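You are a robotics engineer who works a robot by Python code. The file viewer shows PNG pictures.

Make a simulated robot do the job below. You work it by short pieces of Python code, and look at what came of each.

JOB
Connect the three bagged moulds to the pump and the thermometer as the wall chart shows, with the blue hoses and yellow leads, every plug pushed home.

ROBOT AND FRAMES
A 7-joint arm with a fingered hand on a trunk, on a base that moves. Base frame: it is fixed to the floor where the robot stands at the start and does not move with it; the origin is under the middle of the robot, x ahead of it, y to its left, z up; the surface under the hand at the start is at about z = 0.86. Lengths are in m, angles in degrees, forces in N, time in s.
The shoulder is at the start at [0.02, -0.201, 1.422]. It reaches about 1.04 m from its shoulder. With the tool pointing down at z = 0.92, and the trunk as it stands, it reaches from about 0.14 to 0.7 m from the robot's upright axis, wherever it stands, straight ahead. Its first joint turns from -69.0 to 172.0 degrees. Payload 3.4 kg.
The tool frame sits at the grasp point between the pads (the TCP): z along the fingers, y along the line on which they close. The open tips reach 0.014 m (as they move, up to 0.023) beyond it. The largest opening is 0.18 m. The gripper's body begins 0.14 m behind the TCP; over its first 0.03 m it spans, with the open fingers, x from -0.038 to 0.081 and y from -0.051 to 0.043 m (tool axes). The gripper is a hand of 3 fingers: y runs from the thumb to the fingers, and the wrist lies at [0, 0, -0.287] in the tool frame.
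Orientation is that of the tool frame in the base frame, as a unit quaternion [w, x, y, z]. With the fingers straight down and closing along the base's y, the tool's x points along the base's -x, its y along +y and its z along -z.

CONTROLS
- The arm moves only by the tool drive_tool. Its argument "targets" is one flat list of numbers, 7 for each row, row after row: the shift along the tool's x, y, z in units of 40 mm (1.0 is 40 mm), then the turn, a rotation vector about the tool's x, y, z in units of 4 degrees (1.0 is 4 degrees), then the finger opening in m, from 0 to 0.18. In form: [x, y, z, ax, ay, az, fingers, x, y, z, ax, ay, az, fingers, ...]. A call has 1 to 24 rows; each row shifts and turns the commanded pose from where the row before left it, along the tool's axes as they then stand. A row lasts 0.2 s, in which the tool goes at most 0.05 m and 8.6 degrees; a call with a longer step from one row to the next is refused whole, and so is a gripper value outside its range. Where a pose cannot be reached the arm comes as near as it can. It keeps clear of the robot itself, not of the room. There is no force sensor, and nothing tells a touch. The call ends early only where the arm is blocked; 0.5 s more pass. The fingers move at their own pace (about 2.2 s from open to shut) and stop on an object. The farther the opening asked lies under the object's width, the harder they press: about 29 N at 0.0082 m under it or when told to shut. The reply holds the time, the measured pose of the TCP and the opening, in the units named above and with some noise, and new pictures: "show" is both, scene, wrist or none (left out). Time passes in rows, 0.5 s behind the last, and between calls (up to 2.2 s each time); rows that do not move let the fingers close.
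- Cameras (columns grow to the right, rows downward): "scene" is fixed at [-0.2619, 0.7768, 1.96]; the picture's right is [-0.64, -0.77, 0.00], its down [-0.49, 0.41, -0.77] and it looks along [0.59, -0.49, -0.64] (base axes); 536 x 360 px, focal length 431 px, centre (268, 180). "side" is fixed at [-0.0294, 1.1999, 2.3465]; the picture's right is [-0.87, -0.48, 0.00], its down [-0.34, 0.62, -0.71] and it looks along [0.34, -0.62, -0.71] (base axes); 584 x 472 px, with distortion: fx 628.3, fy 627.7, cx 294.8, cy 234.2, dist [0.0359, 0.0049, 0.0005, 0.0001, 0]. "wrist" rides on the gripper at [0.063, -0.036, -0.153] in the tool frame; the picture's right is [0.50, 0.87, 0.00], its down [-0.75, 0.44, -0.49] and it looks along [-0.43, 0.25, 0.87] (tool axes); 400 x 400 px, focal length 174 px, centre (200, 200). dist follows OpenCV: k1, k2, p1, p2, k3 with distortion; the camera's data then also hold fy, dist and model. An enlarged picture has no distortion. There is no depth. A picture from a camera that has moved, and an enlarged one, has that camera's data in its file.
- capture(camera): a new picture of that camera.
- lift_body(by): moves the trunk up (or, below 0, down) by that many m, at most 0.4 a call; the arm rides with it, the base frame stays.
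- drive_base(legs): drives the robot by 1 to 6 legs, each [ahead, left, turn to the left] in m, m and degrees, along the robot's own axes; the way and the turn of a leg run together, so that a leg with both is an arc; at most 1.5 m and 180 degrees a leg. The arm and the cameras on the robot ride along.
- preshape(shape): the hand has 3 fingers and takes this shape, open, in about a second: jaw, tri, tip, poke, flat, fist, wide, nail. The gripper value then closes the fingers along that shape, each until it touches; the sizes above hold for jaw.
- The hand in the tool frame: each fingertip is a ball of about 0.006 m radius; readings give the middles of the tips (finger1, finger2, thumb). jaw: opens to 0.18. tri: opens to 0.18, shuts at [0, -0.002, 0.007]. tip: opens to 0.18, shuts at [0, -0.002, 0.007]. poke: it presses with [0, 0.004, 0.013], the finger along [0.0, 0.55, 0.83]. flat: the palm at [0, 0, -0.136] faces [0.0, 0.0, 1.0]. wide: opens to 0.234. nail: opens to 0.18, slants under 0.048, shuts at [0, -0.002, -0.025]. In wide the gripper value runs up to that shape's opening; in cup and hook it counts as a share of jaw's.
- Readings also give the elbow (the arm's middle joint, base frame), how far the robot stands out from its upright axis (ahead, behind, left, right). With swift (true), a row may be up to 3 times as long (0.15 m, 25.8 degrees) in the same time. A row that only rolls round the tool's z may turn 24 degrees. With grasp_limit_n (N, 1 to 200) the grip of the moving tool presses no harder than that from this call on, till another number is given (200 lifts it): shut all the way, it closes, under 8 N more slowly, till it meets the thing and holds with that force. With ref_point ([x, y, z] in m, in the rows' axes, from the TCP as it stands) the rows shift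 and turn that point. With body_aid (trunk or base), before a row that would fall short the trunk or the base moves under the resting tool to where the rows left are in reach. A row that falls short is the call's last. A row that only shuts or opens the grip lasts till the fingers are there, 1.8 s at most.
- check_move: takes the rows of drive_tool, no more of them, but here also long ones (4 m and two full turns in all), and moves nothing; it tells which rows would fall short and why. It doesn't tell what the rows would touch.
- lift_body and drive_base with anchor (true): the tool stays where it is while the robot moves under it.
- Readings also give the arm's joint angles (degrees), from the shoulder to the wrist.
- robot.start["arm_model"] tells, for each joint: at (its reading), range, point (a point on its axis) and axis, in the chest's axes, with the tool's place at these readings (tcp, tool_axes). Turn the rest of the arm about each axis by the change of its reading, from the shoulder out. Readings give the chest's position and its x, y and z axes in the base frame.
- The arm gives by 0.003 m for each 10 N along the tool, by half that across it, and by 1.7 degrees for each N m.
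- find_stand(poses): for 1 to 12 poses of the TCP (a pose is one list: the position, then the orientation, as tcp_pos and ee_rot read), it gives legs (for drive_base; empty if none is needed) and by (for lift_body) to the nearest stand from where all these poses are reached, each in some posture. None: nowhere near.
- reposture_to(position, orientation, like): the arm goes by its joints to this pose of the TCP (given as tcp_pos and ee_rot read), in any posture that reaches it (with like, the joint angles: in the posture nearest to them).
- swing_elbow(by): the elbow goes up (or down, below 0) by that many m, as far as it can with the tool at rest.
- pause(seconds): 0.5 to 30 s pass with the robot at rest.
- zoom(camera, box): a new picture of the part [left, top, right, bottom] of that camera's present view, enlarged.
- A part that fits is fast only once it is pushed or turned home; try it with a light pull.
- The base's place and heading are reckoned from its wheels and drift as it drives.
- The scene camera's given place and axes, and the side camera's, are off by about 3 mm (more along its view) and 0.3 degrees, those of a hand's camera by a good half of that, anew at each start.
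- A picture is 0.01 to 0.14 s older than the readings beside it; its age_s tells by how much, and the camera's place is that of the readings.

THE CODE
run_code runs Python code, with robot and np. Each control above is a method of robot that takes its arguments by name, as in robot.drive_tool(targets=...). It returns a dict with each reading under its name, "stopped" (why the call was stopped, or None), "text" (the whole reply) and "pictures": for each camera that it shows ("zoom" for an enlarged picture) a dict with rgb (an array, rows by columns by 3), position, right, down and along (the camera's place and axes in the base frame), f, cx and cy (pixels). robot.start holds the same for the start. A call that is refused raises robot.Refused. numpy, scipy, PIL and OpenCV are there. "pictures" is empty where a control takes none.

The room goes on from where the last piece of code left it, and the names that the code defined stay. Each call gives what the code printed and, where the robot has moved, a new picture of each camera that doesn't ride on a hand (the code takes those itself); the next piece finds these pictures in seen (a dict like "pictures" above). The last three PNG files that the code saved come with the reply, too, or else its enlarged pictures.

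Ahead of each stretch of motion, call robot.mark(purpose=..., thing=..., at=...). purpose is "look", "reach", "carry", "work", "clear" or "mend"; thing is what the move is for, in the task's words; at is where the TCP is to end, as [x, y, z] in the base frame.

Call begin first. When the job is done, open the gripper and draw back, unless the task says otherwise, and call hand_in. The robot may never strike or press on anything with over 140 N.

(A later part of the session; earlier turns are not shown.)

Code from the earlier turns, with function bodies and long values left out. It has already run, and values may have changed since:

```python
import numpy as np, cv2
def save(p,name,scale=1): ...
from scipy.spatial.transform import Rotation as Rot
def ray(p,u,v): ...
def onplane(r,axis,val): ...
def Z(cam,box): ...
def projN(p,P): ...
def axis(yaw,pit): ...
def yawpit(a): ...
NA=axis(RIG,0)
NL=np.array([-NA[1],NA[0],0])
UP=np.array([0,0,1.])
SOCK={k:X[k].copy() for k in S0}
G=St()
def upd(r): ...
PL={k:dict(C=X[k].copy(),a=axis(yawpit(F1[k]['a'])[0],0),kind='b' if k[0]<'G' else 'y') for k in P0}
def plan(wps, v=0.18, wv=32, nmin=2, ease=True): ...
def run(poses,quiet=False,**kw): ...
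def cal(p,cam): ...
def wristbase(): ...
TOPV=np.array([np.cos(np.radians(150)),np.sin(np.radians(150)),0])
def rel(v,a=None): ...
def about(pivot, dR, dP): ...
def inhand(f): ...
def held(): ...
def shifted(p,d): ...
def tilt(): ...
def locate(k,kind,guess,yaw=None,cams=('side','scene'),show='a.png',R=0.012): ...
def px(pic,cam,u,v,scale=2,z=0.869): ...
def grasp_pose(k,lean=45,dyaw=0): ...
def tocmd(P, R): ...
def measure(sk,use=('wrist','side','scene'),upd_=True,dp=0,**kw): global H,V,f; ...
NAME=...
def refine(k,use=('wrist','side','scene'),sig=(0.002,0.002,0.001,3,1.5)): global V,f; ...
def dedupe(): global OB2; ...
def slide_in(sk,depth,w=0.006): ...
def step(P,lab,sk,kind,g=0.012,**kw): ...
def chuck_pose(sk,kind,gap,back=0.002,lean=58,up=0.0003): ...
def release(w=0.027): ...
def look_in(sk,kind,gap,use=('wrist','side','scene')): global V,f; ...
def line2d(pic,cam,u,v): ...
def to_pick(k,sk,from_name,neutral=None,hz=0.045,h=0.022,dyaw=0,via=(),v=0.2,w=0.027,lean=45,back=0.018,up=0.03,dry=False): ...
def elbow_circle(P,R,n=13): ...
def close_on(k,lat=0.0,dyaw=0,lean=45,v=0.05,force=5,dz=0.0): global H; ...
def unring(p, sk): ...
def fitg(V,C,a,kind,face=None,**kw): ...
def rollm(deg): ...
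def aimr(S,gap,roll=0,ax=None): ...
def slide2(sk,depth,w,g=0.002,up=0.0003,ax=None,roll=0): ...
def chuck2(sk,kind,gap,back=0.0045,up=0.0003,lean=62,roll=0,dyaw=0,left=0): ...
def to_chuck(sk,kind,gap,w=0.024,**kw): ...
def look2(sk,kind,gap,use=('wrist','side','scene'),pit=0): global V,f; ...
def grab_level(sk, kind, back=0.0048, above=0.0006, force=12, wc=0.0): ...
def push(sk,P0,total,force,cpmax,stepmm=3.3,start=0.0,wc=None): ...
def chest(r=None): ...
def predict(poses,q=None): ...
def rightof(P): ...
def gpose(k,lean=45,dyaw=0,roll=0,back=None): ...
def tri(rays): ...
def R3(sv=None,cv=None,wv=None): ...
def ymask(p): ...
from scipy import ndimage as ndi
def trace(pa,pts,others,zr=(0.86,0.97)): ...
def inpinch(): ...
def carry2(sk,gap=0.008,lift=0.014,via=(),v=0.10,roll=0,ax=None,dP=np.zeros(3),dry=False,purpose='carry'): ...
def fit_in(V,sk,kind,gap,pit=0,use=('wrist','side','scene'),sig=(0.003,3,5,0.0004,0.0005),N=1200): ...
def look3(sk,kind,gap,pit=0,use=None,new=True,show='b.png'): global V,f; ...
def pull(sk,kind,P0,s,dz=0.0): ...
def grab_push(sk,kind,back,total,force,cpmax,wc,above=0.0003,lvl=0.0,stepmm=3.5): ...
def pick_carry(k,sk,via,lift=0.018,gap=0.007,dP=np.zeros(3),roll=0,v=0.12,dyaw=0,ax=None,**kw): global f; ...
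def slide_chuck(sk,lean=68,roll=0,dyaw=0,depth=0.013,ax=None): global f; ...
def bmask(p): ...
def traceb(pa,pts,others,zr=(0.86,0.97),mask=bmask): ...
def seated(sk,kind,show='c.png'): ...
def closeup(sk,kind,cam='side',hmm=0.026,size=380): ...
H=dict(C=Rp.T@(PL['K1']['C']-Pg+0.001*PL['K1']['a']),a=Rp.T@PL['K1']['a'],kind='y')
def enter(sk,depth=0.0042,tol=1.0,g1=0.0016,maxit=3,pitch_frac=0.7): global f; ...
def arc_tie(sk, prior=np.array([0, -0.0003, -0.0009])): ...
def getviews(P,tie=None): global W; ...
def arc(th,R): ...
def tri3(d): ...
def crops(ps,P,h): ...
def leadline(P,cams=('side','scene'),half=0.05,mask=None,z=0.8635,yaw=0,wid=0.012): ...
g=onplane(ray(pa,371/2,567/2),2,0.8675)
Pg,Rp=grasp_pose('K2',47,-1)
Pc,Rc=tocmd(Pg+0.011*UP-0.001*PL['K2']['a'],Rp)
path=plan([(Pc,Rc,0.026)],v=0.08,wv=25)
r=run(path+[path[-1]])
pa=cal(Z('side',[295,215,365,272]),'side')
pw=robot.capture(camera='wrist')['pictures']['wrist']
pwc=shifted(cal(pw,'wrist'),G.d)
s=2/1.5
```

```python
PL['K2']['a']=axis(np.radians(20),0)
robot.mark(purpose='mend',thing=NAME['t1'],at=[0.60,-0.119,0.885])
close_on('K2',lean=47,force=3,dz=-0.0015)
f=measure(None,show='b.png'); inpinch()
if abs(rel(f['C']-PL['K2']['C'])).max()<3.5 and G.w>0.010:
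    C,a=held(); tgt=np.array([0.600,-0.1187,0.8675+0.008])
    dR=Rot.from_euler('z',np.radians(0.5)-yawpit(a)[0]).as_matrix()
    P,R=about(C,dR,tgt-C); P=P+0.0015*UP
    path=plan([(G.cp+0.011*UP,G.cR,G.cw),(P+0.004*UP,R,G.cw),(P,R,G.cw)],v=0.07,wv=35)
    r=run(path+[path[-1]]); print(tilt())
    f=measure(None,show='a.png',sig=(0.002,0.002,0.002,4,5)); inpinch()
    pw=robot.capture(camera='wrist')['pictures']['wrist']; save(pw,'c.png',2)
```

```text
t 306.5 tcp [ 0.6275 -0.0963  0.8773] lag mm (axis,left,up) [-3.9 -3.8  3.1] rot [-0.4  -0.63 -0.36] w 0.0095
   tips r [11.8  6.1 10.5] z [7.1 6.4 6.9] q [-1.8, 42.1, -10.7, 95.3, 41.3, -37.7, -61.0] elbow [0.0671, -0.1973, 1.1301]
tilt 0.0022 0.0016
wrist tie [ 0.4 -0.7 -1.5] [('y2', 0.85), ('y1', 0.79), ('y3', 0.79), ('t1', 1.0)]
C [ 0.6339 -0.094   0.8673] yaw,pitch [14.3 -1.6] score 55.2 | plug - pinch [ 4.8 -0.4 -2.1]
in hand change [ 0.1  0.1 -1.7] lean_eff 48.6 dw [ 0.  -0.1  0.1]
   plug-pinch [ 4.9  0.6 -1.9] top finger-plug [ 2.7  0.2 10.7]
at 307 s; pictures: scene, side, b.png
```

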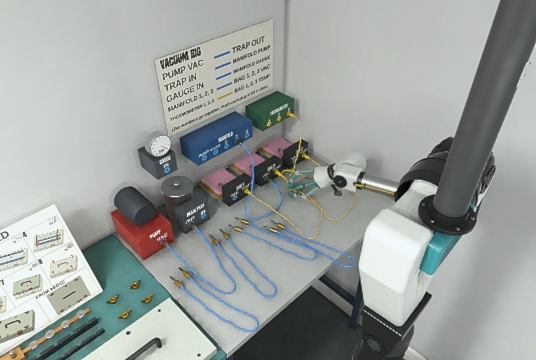

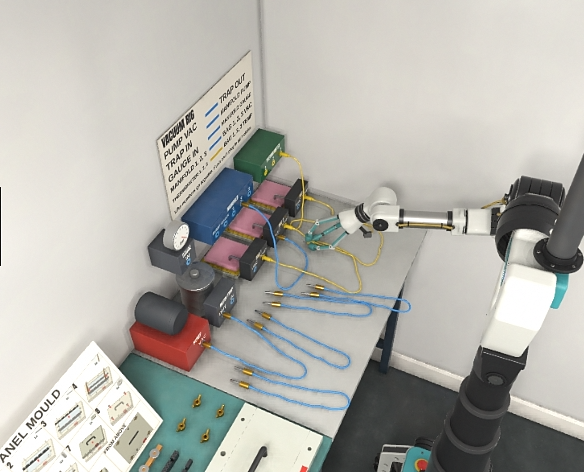

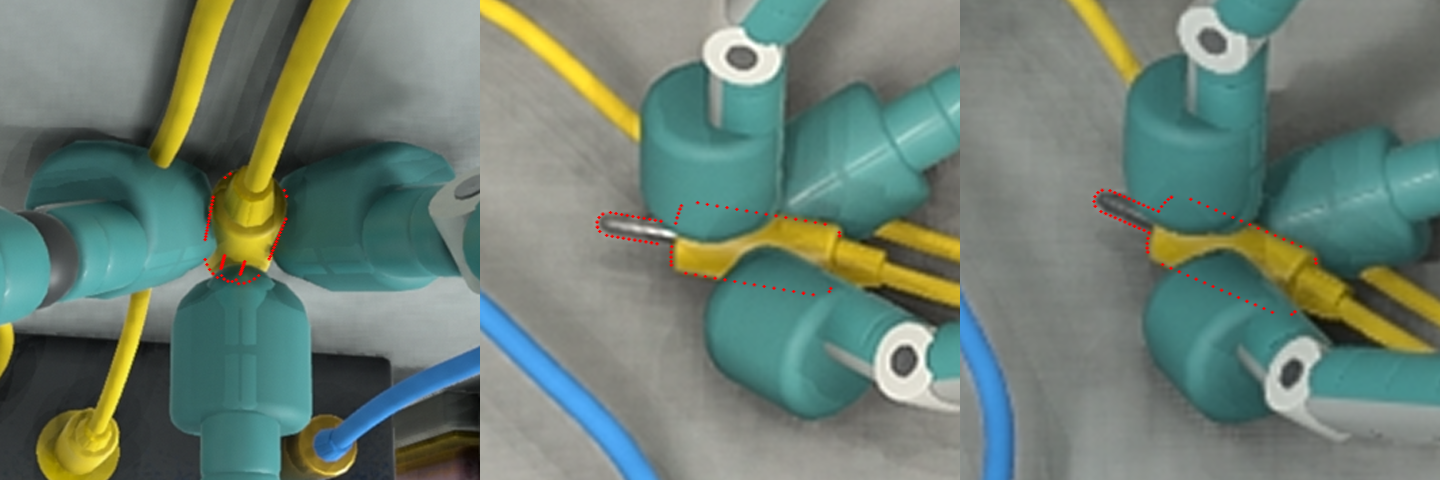

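```python
pw=robot.capture(camera='wrist')['pictures']['wrist']; pwc=shifted(cal(pw,'wrist'),G.d)
m=ymask(pwc).astype(np.float32)
def cross_scan(p,x,y0,y1,z=0.8635):
    m=ymask(p).astype(np.float32); ys=np.arange(y0,y1,0.0001); uv=projN(p,np.c_[np.full(len(ys),x),ys,np.full(len(ys),z)])
    v=ndi.map_coordinates(m,[uv[:,1],uv[:,0]],order=1)>0.5; lab,n=ndi.label(v)
    return [(round(float(ys[lab==i].mean()),4),round(0.1*(lab==i).sum(),1)) for i in range(1,n+1)]
for x in (0.55,0.56,0.57,0.58,0.59,0.60,0.61): print(x,cross_scan(pwc,x,-0.135,-0.09))
```

```text
0.55 [(-0.1183, 3.5), (-0.1076, 3.9)]
0.56 [(-0.1185, 3.6), (-0.1071, 3.8)]
0.57 [(-0.1185, 3.5), (-0.1062, 3.5)]
0.58 [(-0.1174, 4.1), (-0.1047, 3.8)]
0.59 [(-0.1159, 3.2), (-0.1032, 3.4)]
0.6 [(-0.1144, 3.2), (-0.1009, 3.6)]
0.61 [(-0.1132, 3.4), (-0.0989, 4.0)]
at 307 s; pictures: none, as the robot has not moved
```

```python
C,a=held(); tgt=np.array([0.600,-0.1165,0.8675+0.0065])
dR=Rot.from_euler('z',np.radians(4)-yawpit(a)[0]).as_matrix()
P,R=about(C,dR,tgt-C); P=P+0.002*UP-0.0015*NL
robot.mark(purpose='mend',thing=NAME['t1'],at=[float(x) for x in P])
path=plan([(G.cp+0.011*UP,G.cR,G.cw),(P+0.003*UP,R,G.cw),(P,R,G.cw)],v=0.07,wv=35)
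r=run(path); print(tilt())
f=measure(None,show='a.png',sig=(0.002,0.002,0.002,4,5)); inpinch()
pw=robot.capture(camera='wrist')['pictures']['wrist']; pwc=shifted(cal(pw,'wrist'),G.d); save(pw,'c.png',2)
for x in (0.53,0.55,0.57,0.58,0.59,0.60,0.61): print(x,cross_scan(pwc,x,-0.14,-0.09))
```

```text
t 308.1 tcp [ 0.5923 -0.1184  0.8834] lag mm (axis,left,up) [-5.  -2.8  0.4] rot [-0.21 -0.27 -0.28] w 0.0093
   tips r [11.8  6.1 12.2] z [7.1 6.4 6.7] q [-9.8, 36.2, -2.9, 102.2, 26.7, -41.7, -48.8] elbow [0.0227, -0.1771, 1.1104]
0.0019
wrist tie [-0.2  1.2 -0.3] [('v3', 1.0), ('v1', 0.62), ('t1', 1.0), ('m3', 1.0)]
C [ 0.599  -0.1167  0.8729] yaw,pitch [ 7.9 -6.7] score 44.7 | plug - pinch [ 4.6  0.3 -2.4]
in hand change [-0.6  0.2 -0.7] lean_eff 53.8 dw [-0.   0.1 -0.1]
   plug-pinch [ 4.8  0.5 -1.9] top finger-plug [ 2.3 -0.2 11.7]
0.53 [(-0.1194, 7.7)]
0.55 [(-0.1197, 4.5)]
0.57 [(-0.1182, 6.9)]
0.58 [(-0.1179, 7.8)]
0.59 [(-0.1164, 7.8)]
0.6 [(-0.1156, 8.2)]
0.61 [(-0.1144, 9.8)]
at 308 s; pictures: scene, side, a.png, c.png
```

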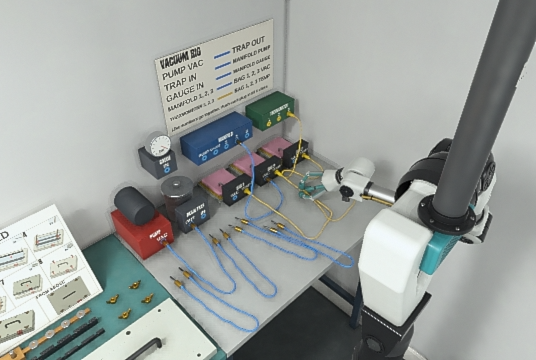

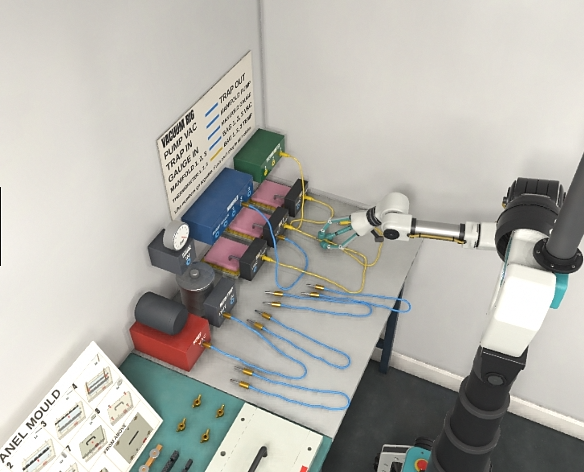

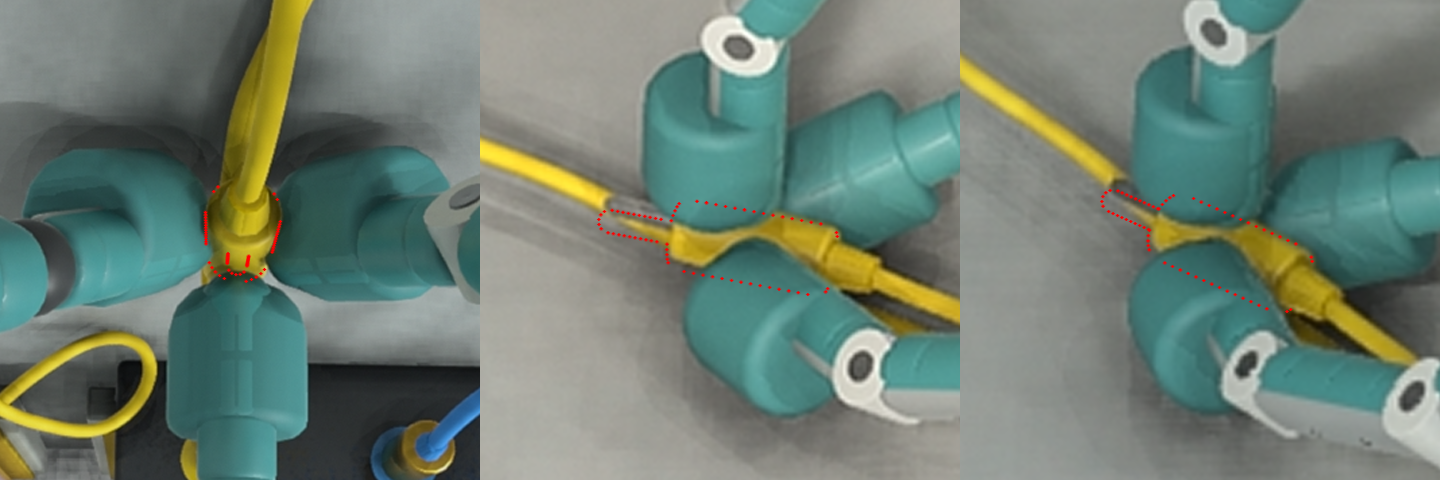

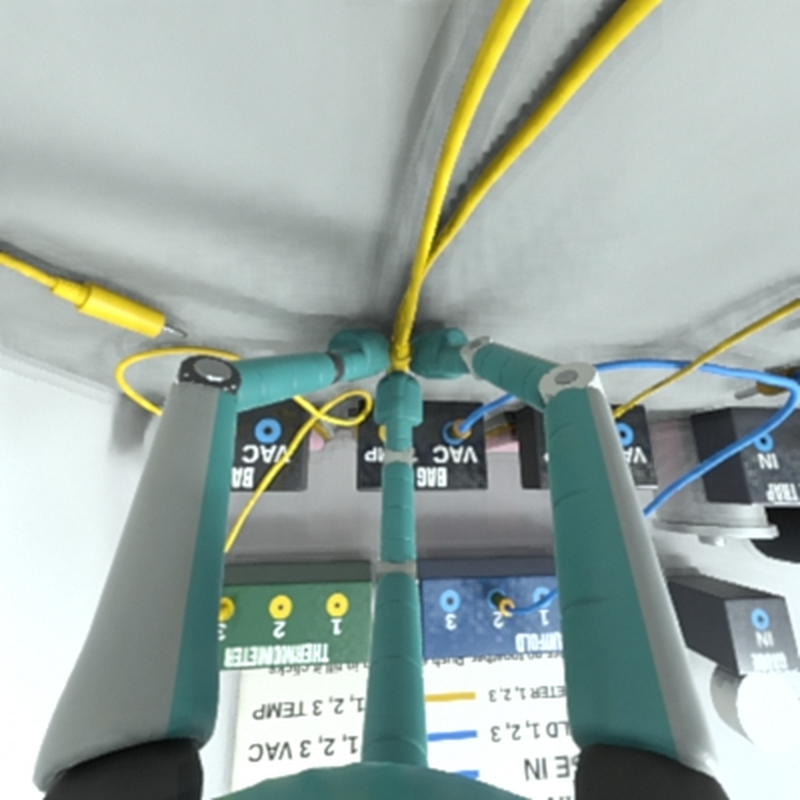

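```python
C,a=held(); dR=Rot.from_euler('z',np.radians(-2.5)).as_matrix()
P1,R1=about(C,dR,np.array([0,-0.0012,-0.0022]))
P2=P1+np.array([-0.0005,0,0.8743-P1[2]]); print(G.cp,P1,P2)
robot.mark(purpose='mend',thing=NAME['t1'],at=[float(x) for x in P2])
r=run([(P1,R1,G.cw),(P1,R1,G.cw),(P1,R1,0.0185),((P1+P2)/2,R1,0.0185),(P2,R1,0.0185)]); print(tilt())
H0=dict(H); wristbase(); V=getviews(np.array([0.606,-0.117,0.871]))
f=fitg(V,np.array([0.599,-0.118,0.871]),axis(np.radians(5),0),'y',sig=(0.003,0.002,0.002,5,4)); H=inhand(f); inpinch()
```

```text
[ 0.59704175 -0.11522458  0.88296374] [ 0.59698999 -0.11618419  0.88076374] [ 0.59648999 -0.11618419  0.8743    ]
t 310.3 tcp [ 0.5934 -0.12    0.8776] lag mm (axis,left,up) [-3.4 -3.6  3.3] rot [-0.47 -0.45 -0.33] w 0.0187
   tips r [15.4 15.  13.7] z [6.6 7.5 6.6] q [-9.4, 32.6, -1.7, 101.4, 23.0, -42.7, -48.1] elbow [0.0219, -0.1583, 1.0931]
0.0013
wrist tie [ 0.  -0.5  0.6] [('v3', 1.0), ('v1', 0.71), ('t1', 1.0)]
C [ 0.5998 -0.1172  0.8715] yaw,pitch [14.4  3.7] score 50.7 | plug - pinch [6.8 0.4 1.2]
   plug-pinch [7.2 1.2 2. ] top finger-plug [ 8.9 -3.1 13.3]
at 310 s; pictures: scene, side, b.png
```

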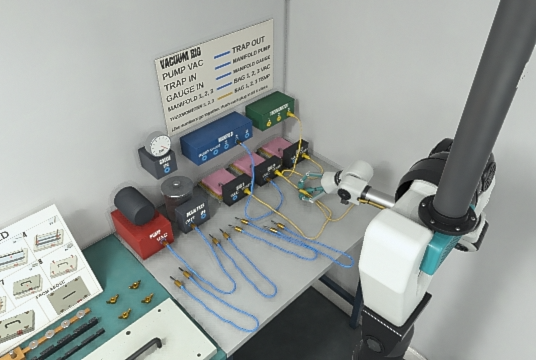

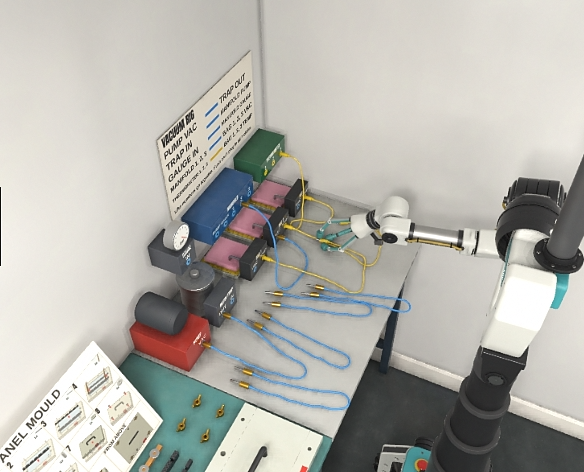

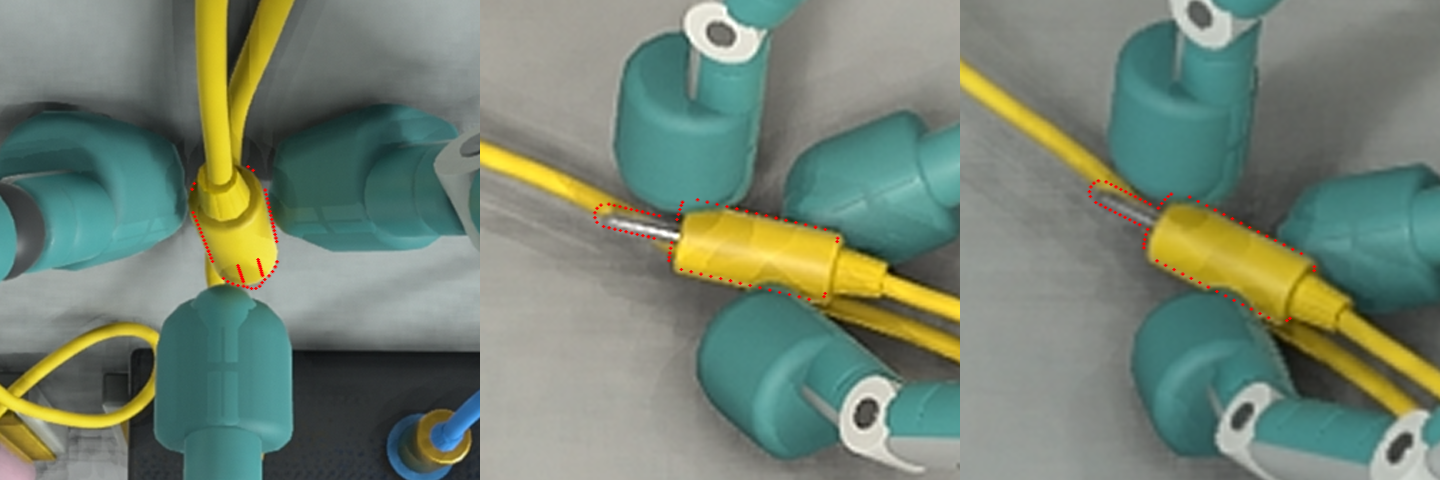

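```python
rr=np.hypot(G.tips[:,0],G.tips[:,1]); pm=G.p+G.R@(-TOPV*(rr[0]+rr[2])/4+np.array([0,0,0.007]))
dR=Rot.from_euler('z',np.radians(8)).as_matrix()
P1,R1=about(pm,dR,0.0014*f['a']+0.0006*NL)
robot.mark(purpose='mend',thing=NAME['t1'],at=[float(x) for x in P1])
Pm,Rm=about(pm,Rot.from_euler('z',np.radians(5)).as_matrix(),0.001*f['a']+0.0004*NL+0.0018*UP)
Cw,aw=f['C'].copy(),f['a'].copy()
r=run([(Pm,Rm,0.0185),(P1+0.0008*UP,R1,0.0185),(P1+0.0003*UP,R1,0.0185),(P1+0.0003*UP,R1,0.006),(P1+0.0003*UP,R1,0.006)],grasp_limit_n=6); print(tilt())
wristbase(); V=getviews(Cw+0.008*aw)
f=fitg(V,Cw,axis(np.radians(15),0),'y',sig=(0.003,0.002,0.002,5,4)); H=inhand(f); inpinch()
```

```text
t 312.4 tcp [ 0.5942 -0.1178  0.8761] lag mm (axis,left,up) [-3.8 -2.3  1.4] rot [-0.04 -0.44 -0.31] w 0.0125
   tips r [12.4  9.  10.8] z [6.9 5.9 5.9] q [-9.4, 40.5, -5.0, 100.0, 35.4, -37.9, -55.3] elbow [0.0265, -0.198, 1.1271]
0.0016
wrist tie [-0.4  1.3  1.2] [('y2', 0.71), ('v3', 0.98), ('y1', 0.62), ('t1', 1.0)]
C [ 0.6007 -0.1153  0.8695] yaw,pitch [14.2 -6.7] score 49.0 | plug - pinch [5.3 0.3 0.8]
   plug-pinch [5.2 1.2 1.7] top finger-plug [ 3.6 -1.1 10.3]
at 312 s; pictures: scene, side, b.png
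```

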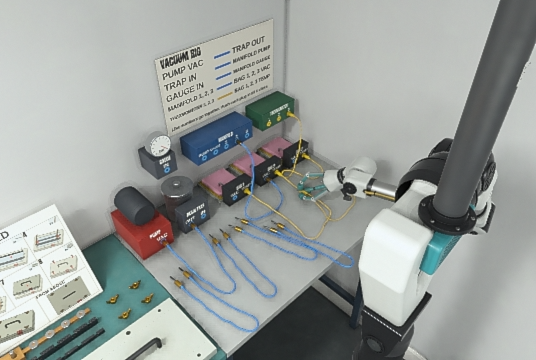

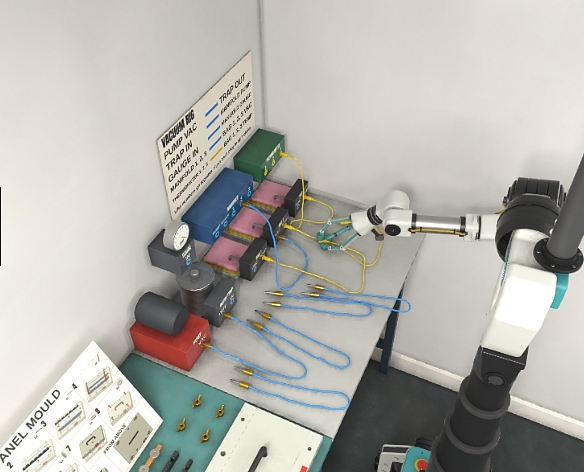

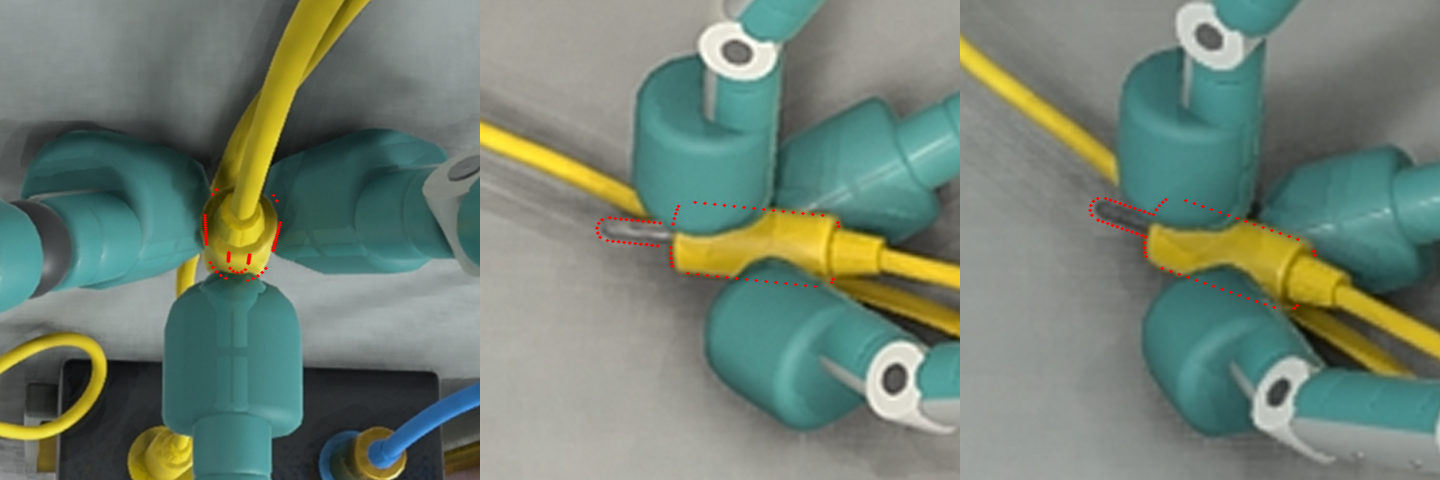

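```python
P=G.cp+0.02*UP+0.003*NA
robot.mark(purpose='carry',thing=NAME['t1'],at=[float(x) for x in SOCK['t1']-0.04*NA])
r=run(plan([(P,G.cR,G.cw)],v=0.06)); print(tilt())
f=measure(None,show='a.png',sig=(0.002,0.002,0.002,4,6)); inpinch()
carry2('t1',gap=0.008,lift=0.012,via=[((0.66,-0.135,0.985),0.6),((0.745,-0.146,1.048),0.95)],v=0.12,dry=True);
```

```text
t 313.7 tcp [ 0.598  -0.1178  0.8952] lag mm (axis,left,up) [-3.  -2.5  0.5] rot [-0.1  -0.15 -0.4 ] w 0.0119
   tips r [11.8  9.  12.6] z [8.1 5.9 6.4] q [-9.4, 41.8, -4.4, 102.3, 35.6, -40.0, -53.8] elbow [0.031, -0.2027, 1.1315]
0.002
wrist tie [-0.2  1.  -0.1] [('y2', 0.54), ('v3', 0.67), ('t1', 1.0), ('m3', 1.0)]
C [ 0.6022 -0.1159  0.8883] yaw,pitch [16.3 -7.9] score 44.2 | plug - pinch [3.7 1.2 2.5]
in hand change [-1.4 -0.9  0.3] lean_eff 55.1 dw [ 0.  -0.2  0.2]
   plug-pinch [3.8 0.4 2.1] top finger-plug [ 4.9 -0.7 10.3]
end [ 0.791 -0.143  1.058] q [ 24.7  37.1 -10.9  84.7  29.3 -49.8 -47.2] elbow [ 0.198 -0.157  1.151] 0.435 wrist max right 0.488
14 rows; every row is in reach
fingertips at the last pose, as now bent (base frame): [[0.787, -0.135, 1.049], [0.797, -0.145, 1.063], [0.789, -0.156, 1.05]]
at 314 s; pictures: scene, side, a.png
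```

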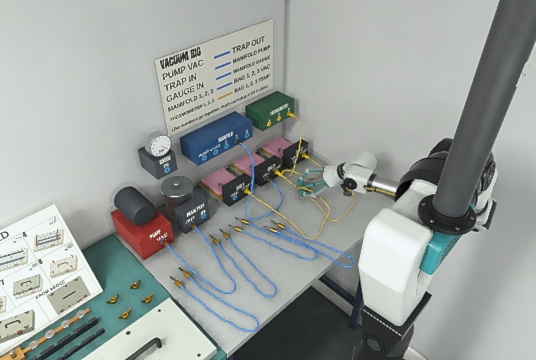

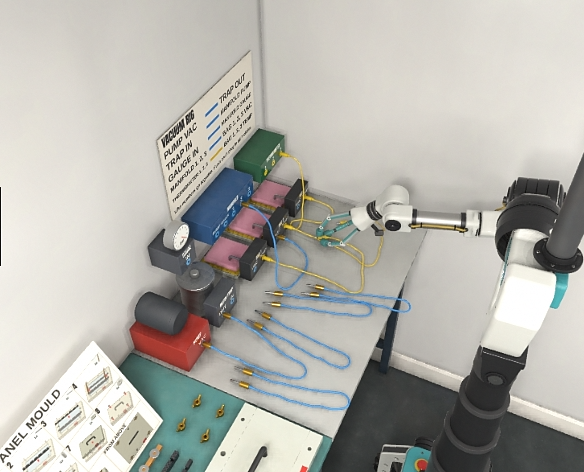

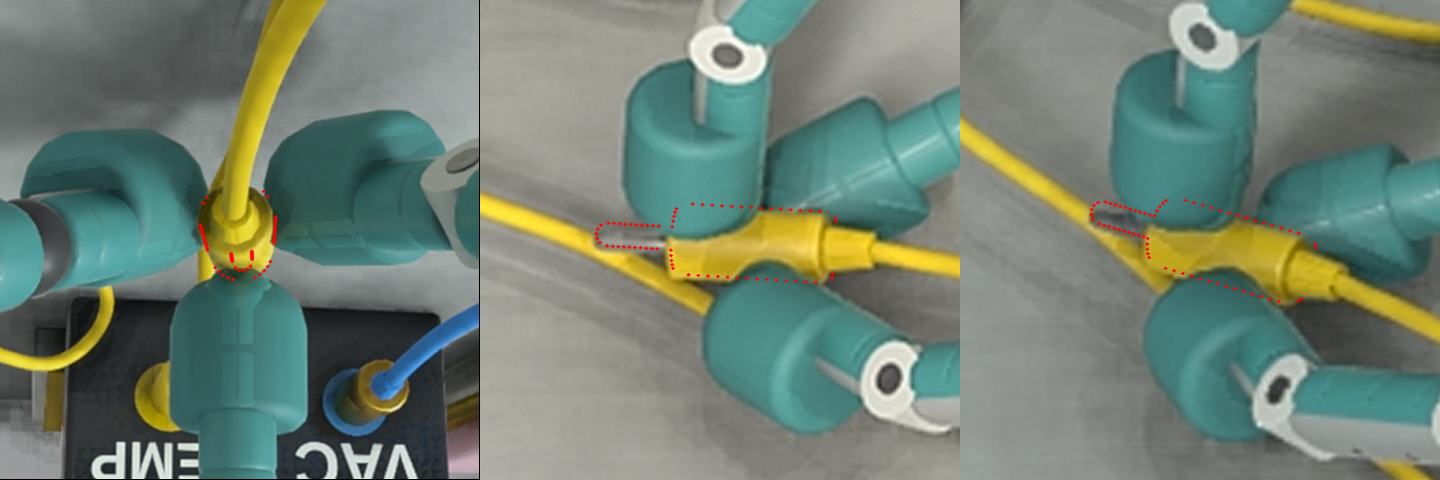

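```python
r=carry2('t1',gap=0.007,lift=0.012,via=[((0.66,-0.135,0.985),0.6),((0.745,-0.146,1.048),0.95)],v=0.12,dP=np.array([0.001,0,0.0005]))
f=measure('t1',sig=(0.003,0.002,0.002,4,6),show='a.png'); inpinch()
```

```text
end [ 0.793 -0.143  1.059] q [ 25.1  37.  -11.1  84.3  29.4 -49.7 -47.4] elbow [ 0.2   -0.156  1.152] 0.434 wrist max right 0.488
t 316.7 tcp [ 0.7885 -0.1453  1.0585] lag mm (axis,left,up) [-4.4 -2.3 -0.2] rot [-0.23 -0.35 -0.25] w 0.0127
   tips r [11.5  9.  12.6] z [7.4 5.9 6.4] q [23.2, 37.1, -9.8, 86.8, 28.2, -50.3, -46.7] elbow [0.1924, -0.1559, 1.1481]
[0.782, 0.278, 0.256, 0.559] 0.0033
wrist tie [-0.1 -0.1 -0.8] [('m3', 0.5)]
   arc tie 39.4 -1.0 -1.1
C [ 0.7955 -0.1454  1.0526] yaw,pitch [5.2 0.5] score 49.9 | plug - pinch [5.2 0.8 1.6]
tip - socket [-6.  -0.6  0.2] front-socket [-20.   -0.8   0.1]
in hand change [ 1.5 -0.2 -0.3] lean_eff 54.7 dw [ 0.  -0.3  0.3]
   plug-pinch [5.2 0.2 1.7] top finger-plug [ 3.5 -0.5 10.5]
at 317 s; pictures: scene, side, a.png
```

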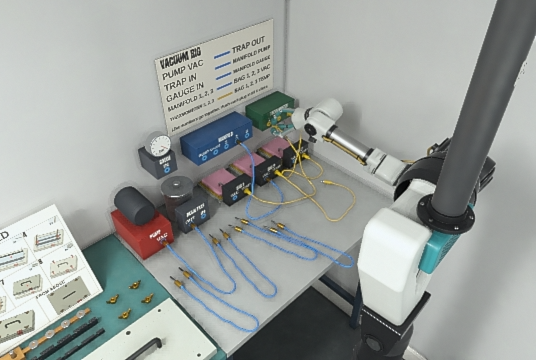

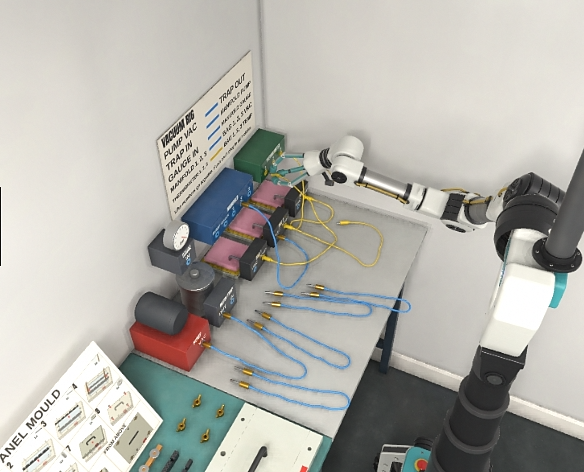

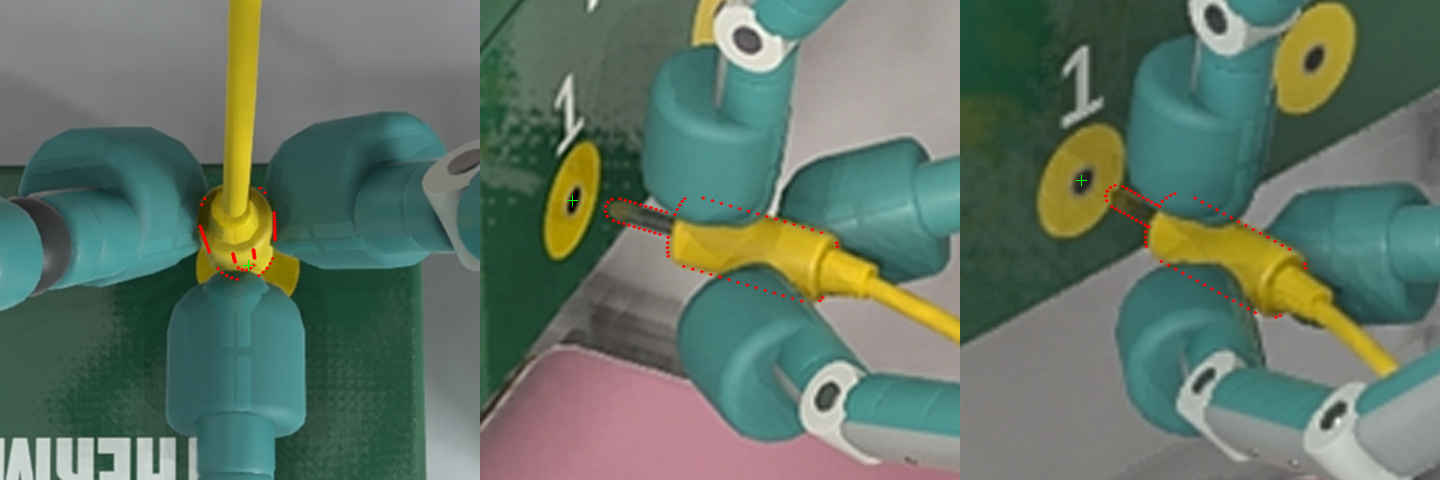

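```python
robot.mark(purpose='work',thing=NAME['t1'],at=[float(x) for x in G.cp+0.015*NA])
ok=enter('t1',depth=0.009); print(ok)
```

```text
wrist tie [-0.4  0.7 -0. ] [('m3', 0.56)]
   arc tie 31.9 -0.1 0.1
C [ 0.801  -0.1443  1.0542] yaw,pitch [6.9 0.1] score 46.7 | plug - pinch [5.5 0.6 1.7]
tip - socket [-0.5  1.   1.6] front-socket [-14.4   0.3   1.6]
in hand change [ 0.2 -0.   0.1] lean_eff 55.0 dw [ 0.  -0.1  0.1]
   plug-pinch [ 5.4 -0.   1.9] top finger-plug [ 3.1 -0.6 10.5]
wrist tie [-0.4  0.2 -1.4] [('m3', 0.56)]
   arc tie 37.4 -0.8 -1.9
C [ 0.8001 -0.1454  1.0526] yaw,pitch [5.3 0.5] score 49.9 | plug - pinch [5.8 0.6 1.7]
tip - socket [-1.4 -0.8  0.3] front-socket [-15.4  -1.1   0.1]
in hand change [ 0.3 -0.1  0. ] lean_eff 54.8 dw [ 0.  -0.2  0.2]
   plug-pinch [5.7 0.  1.8] top finger-plug [ 2.8 -0.4 10.3]
t 319.0 tcp [ 0.8012 -0.1449  1.0591] lag mm (axis,left,up) [-5.3 -2.7  0.7] rot [-0.3  -0.22 -0.28] w 0.014
   tips r [12.3  8.8 11.9] z [5.9 5.9 5.8] q [25.8, 36.6, -11.1, 83.7, 28.5, -49.6, -47.6] elbow [0.2071, -0.1494, 1.1537]
0.0025
wrist tie [ 0.4 -0.8 -0.5] [('m3', 0.69)]
   arc tie 30.0 -1.3 -0.5
C [ 0.807  -0.1457  1.0519] yaw,pitch [ 6.2 -4.6] score 50.9 | plug - pinch [6.3 0.3 1. ]
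tip - socket [ 5.4 -1.2 -2.9] front-socket [-8.6 -1.7 -1.7]
in hand change [-0.7 -0.3 -1.3] lean_eff 59.7 dw [ 0.  -0.2  0.2]
   plug-pinch [ 5.  -0.3  1. ] top finger-plug [ 2.5 -0.2 11.8]
True
at 319 s; pictures: scene, side, a.png
```

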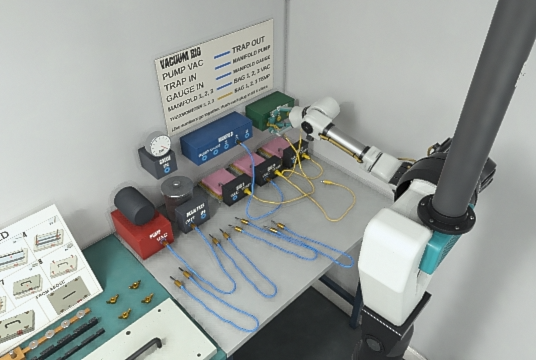

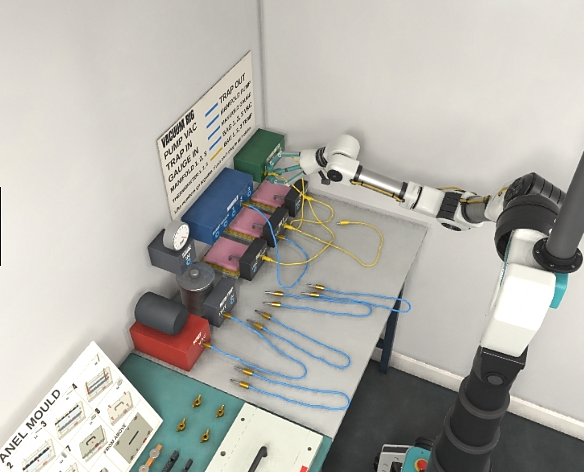

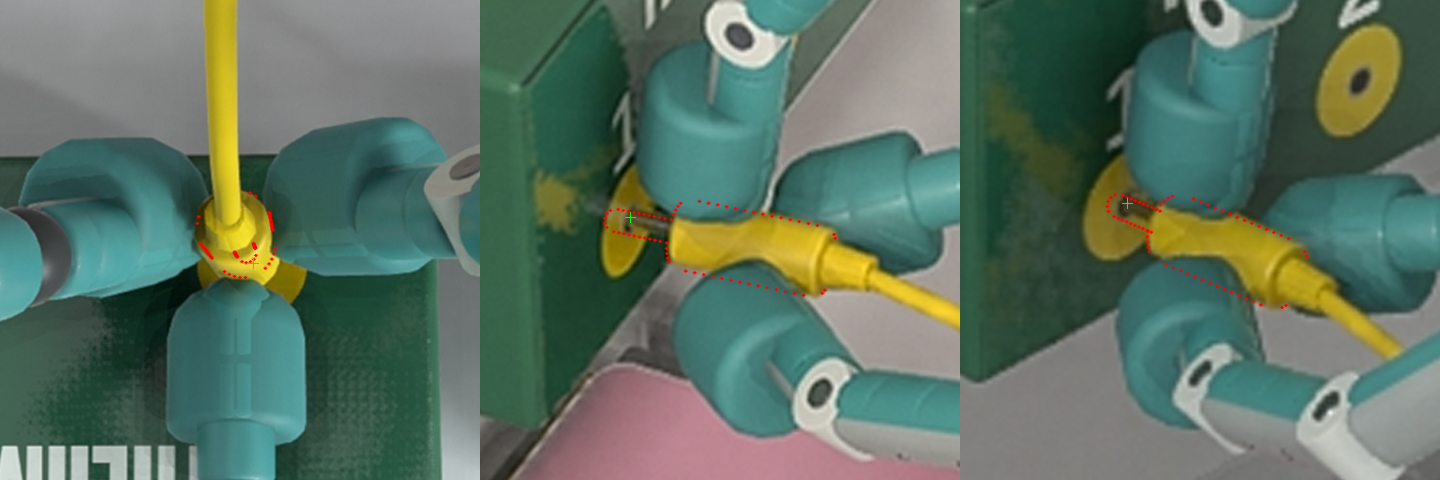

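```python
gap=look3('t1','y',0.008,pit=2,new=False,show='c.png')
r=to_chuck('t1','y',gap+0.0003,up=-0.003,lean=68,roll=0,dyaw=0); print(r['stands out'])
gap=look3('t1','y',gap,pit=6)
```

```text
gap 9.2 yaw,pit [ 7.9 -0.6] mouth [-0.1 -0.2] score 29.6 | centroid along -1.0 off plug [-0.6  3.6] off socket [-2.2  3.6] cmd-meas [ 6.9  3.9 -1.8] tilt 0.0025
t 321.3 tcp [ 0.7978 -0.1432  1.0493] lag mm (axis,left,up) [-3.9 -2.9 -1.1] rot [-0.33  0.03 -0.04] w 0.0227
   tips r [18.4 18.  18.4] z [8.1 7.7 7.6] q [17.6, 33.2, -6.6, 84.2, 23.2, -31.9, -48.6] elbow [0.1666, -0.1379, 1.1212]
[0.795, 0.278, 0.256, 0.561]
wrist tie [ 0.1 -0.8 -1.5] [('t1', 0.79)]
   arc tie 66.1 -1.1 -1.7
gap 8.8 yaw,pit [7.1 3.2] mouth [-0.  -0.2] score 29.7 | centroid along -3.1 off plug [ 1.5 -2.2] off socket [ 0.2 -3.8] cmd-meas [ 4.6  3.7 -1.1] tilt 0.003
at 321 s; pictures: scene, side, c.png, b.png
```

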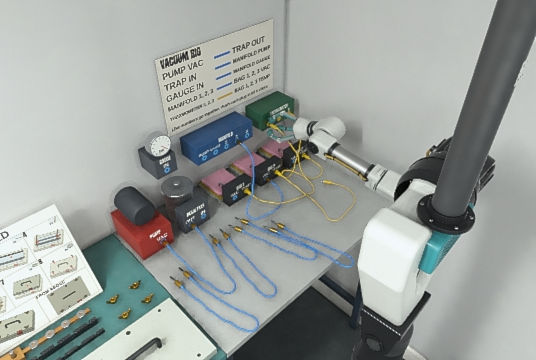

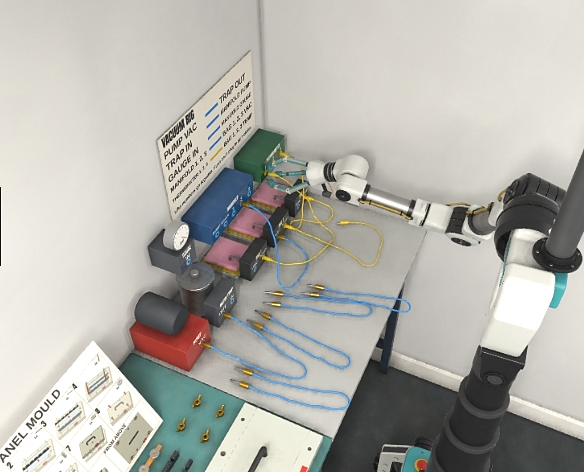

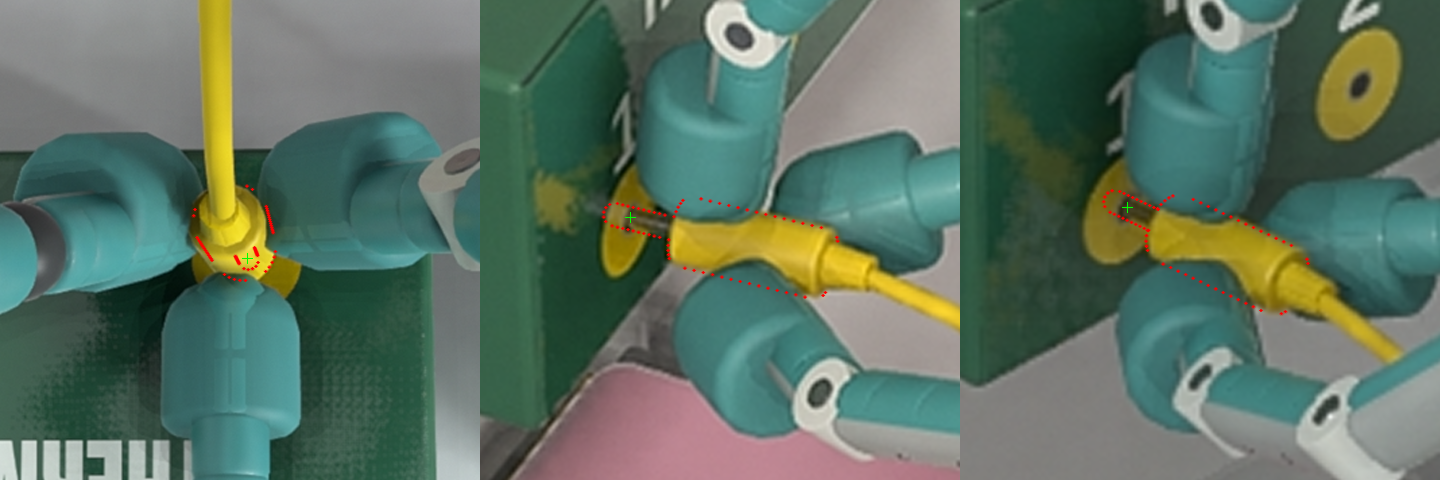

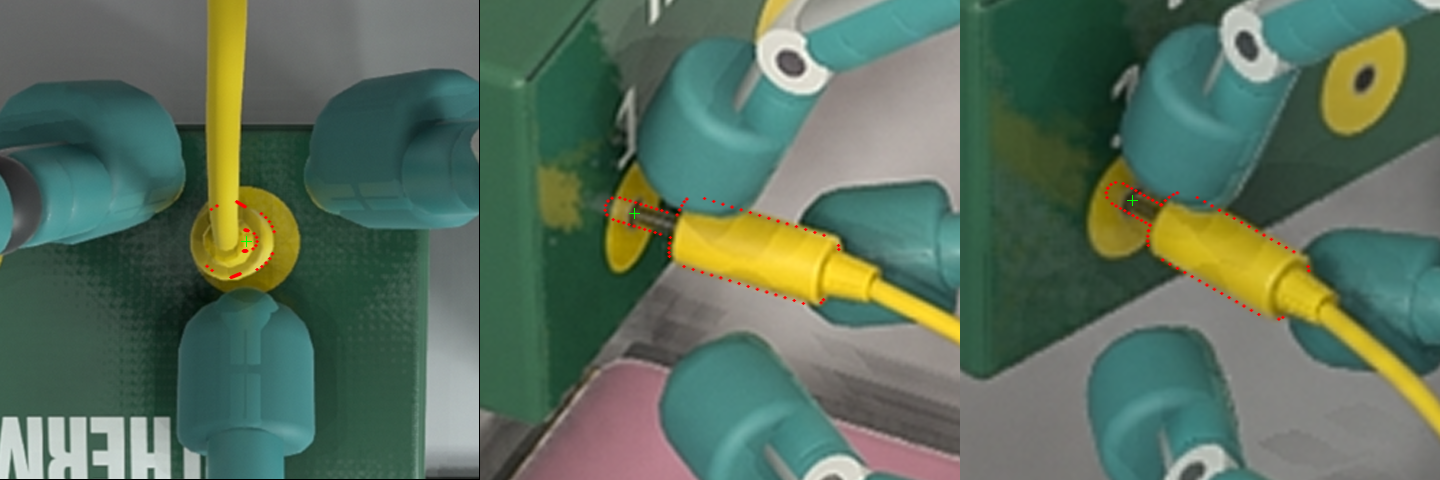

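```python
P0=grab_level('t1','y',back=0.0048,above=0)
gap=look3('t1','y',gap,pit=0)
```

```text
shift [-1.7 -1.6  2.1] level [0.  1.4 2. ]
t 323.6 tcp [ 0.7963 -0.143   1.0538] lag mm (axis,left,up) [-3.6 -2.4 -0.7] rot [-0.27  0.05 -0.14] w 0.009
   tips r [ 9.6 12.   8.9] z [7.4 5.8 6.9] q [17.4, 33.3, -6.4, 84.9, 23.0, -32.4, -48.3] elbow [0.1643, -0.1367, 1.1213]
wrist tie [0. 0. 0.] []
   arc tie 17.8 -0.9 -1.1
gap 8.5 yaw,pit [ 4.3 -0.5] mouth [ 0.1 -0. ] score 30.4 | centroid along -5.3 off plug [ 0.3 -0.6] off socket [ 0.3 -0.3] cmd-meas [ 5.   3.4 -0.4] tilt 0.003
at 324 s; pictures: scene, side, b.png
```

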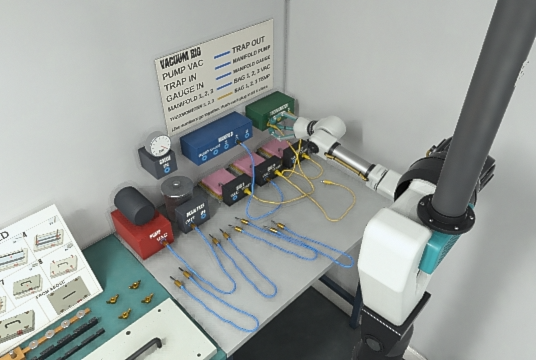

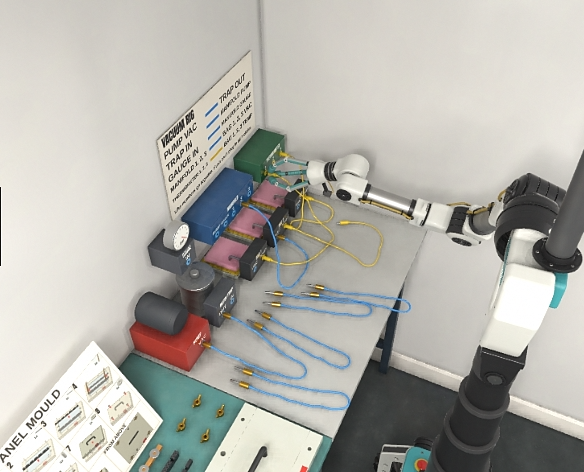

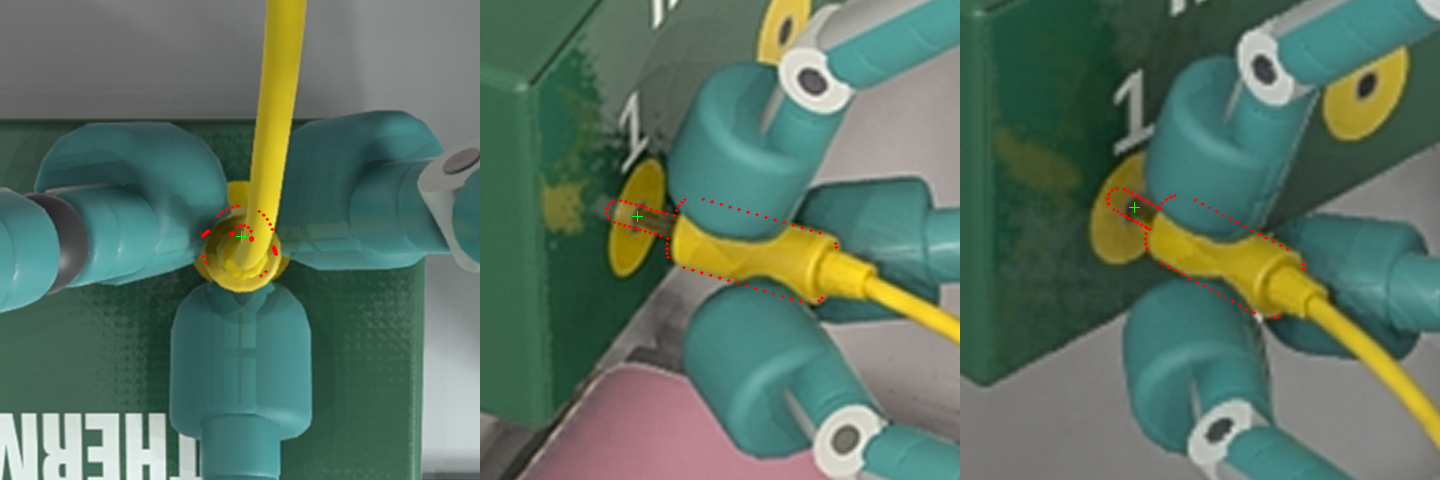

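```python
g0=gap
r=push('t1',P0,g0+0.0085,18,0.006)
g=look3('t1','y',0.001)
```

```text
t 325.6 tcp [ 0.8076 -0.1438  1.0558] lag mm (axis,left,up) [-9.5 -3.3  2. ] rot [-0.36  0.07 -0.2 ] w 0.0109
   tips r [9.8 9.8 9.4] z [6.7 4.5 6.3] q [20.0, 33.2, -7.9, 81.8, 23.8, -31.7, -49.1] elbow [0.1773, -0.1377, 1.1294]
wrist tie [ 0.3 -0.5 -0. ] [('m3', 1.0)]
   arc tie 17.6 2.0 -1.7
gap -0.4 yaw,pit [ 4.  -2.2] mouth [ 0.1 -0.1] score 32.3 | centroid along -2.1 off plug [ 2.8 -1.5] off socket [ 2.9 -1.1] cmd-meas [ 9.9  0.1 -0.4] tilt 0.001
at 326 s; pictures: scene, side, b.png
```

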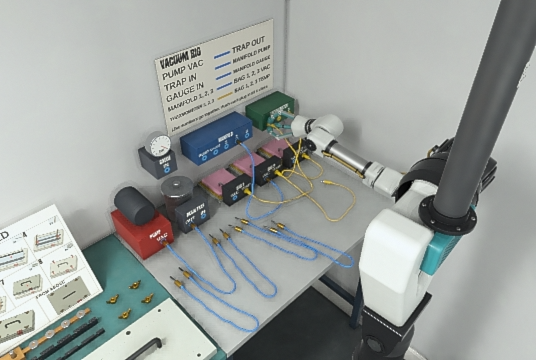

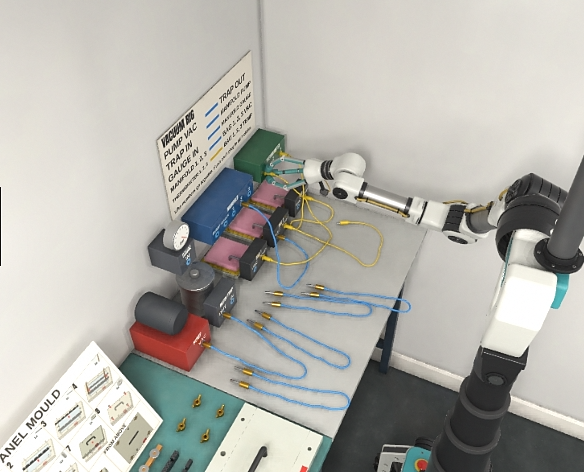

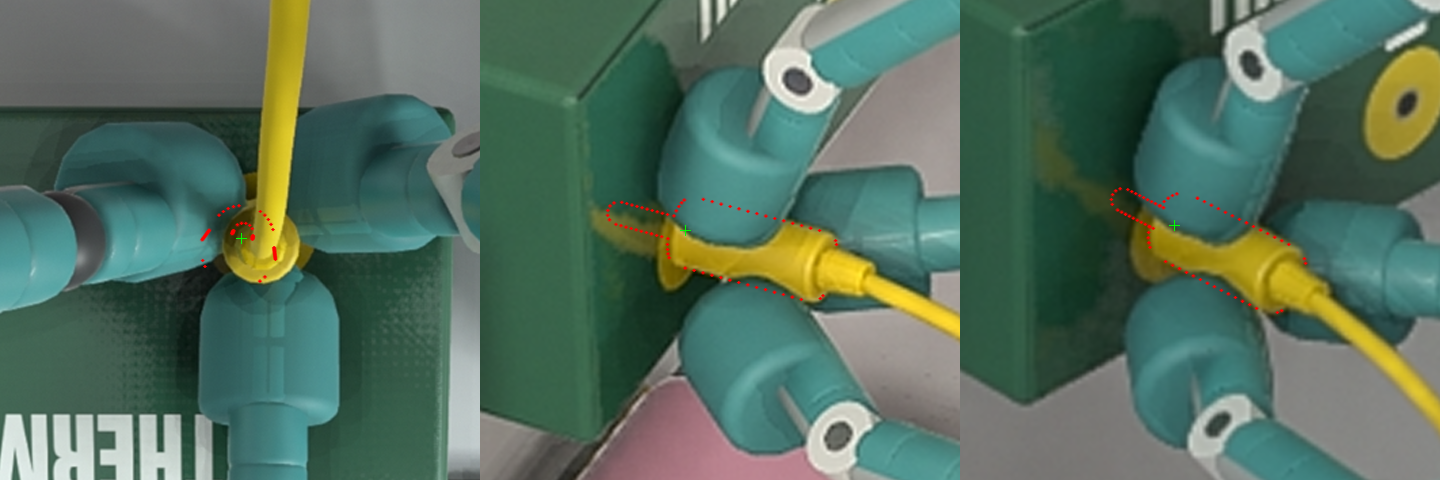

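```python
g=pull('t1','y',P0,g0-0.0022,-0.0003)
NEU=P0+(g0+0.001)*NA
pa=cal(Z('side',[235,170,425,324]),'side'); save(pa,'a.png',2)
```

```text
wrist tie [ 0.2 -0.2 -1.2] [('m3', 1.0)]
   arc tie 20.5 -1.9 -0.9
gap -1.9 yaw,pit [5.4 0.9] mouth [ 0.3 -0.5] score 25.4 | centroid along -8.5 off plug [-3.  -0.7] off socket [-3.2 -1.5] cmd-meas [4.  6.9 0.4] tilt 0.0044
at 327 s; pictures: scene, side, b.png, a.png
```

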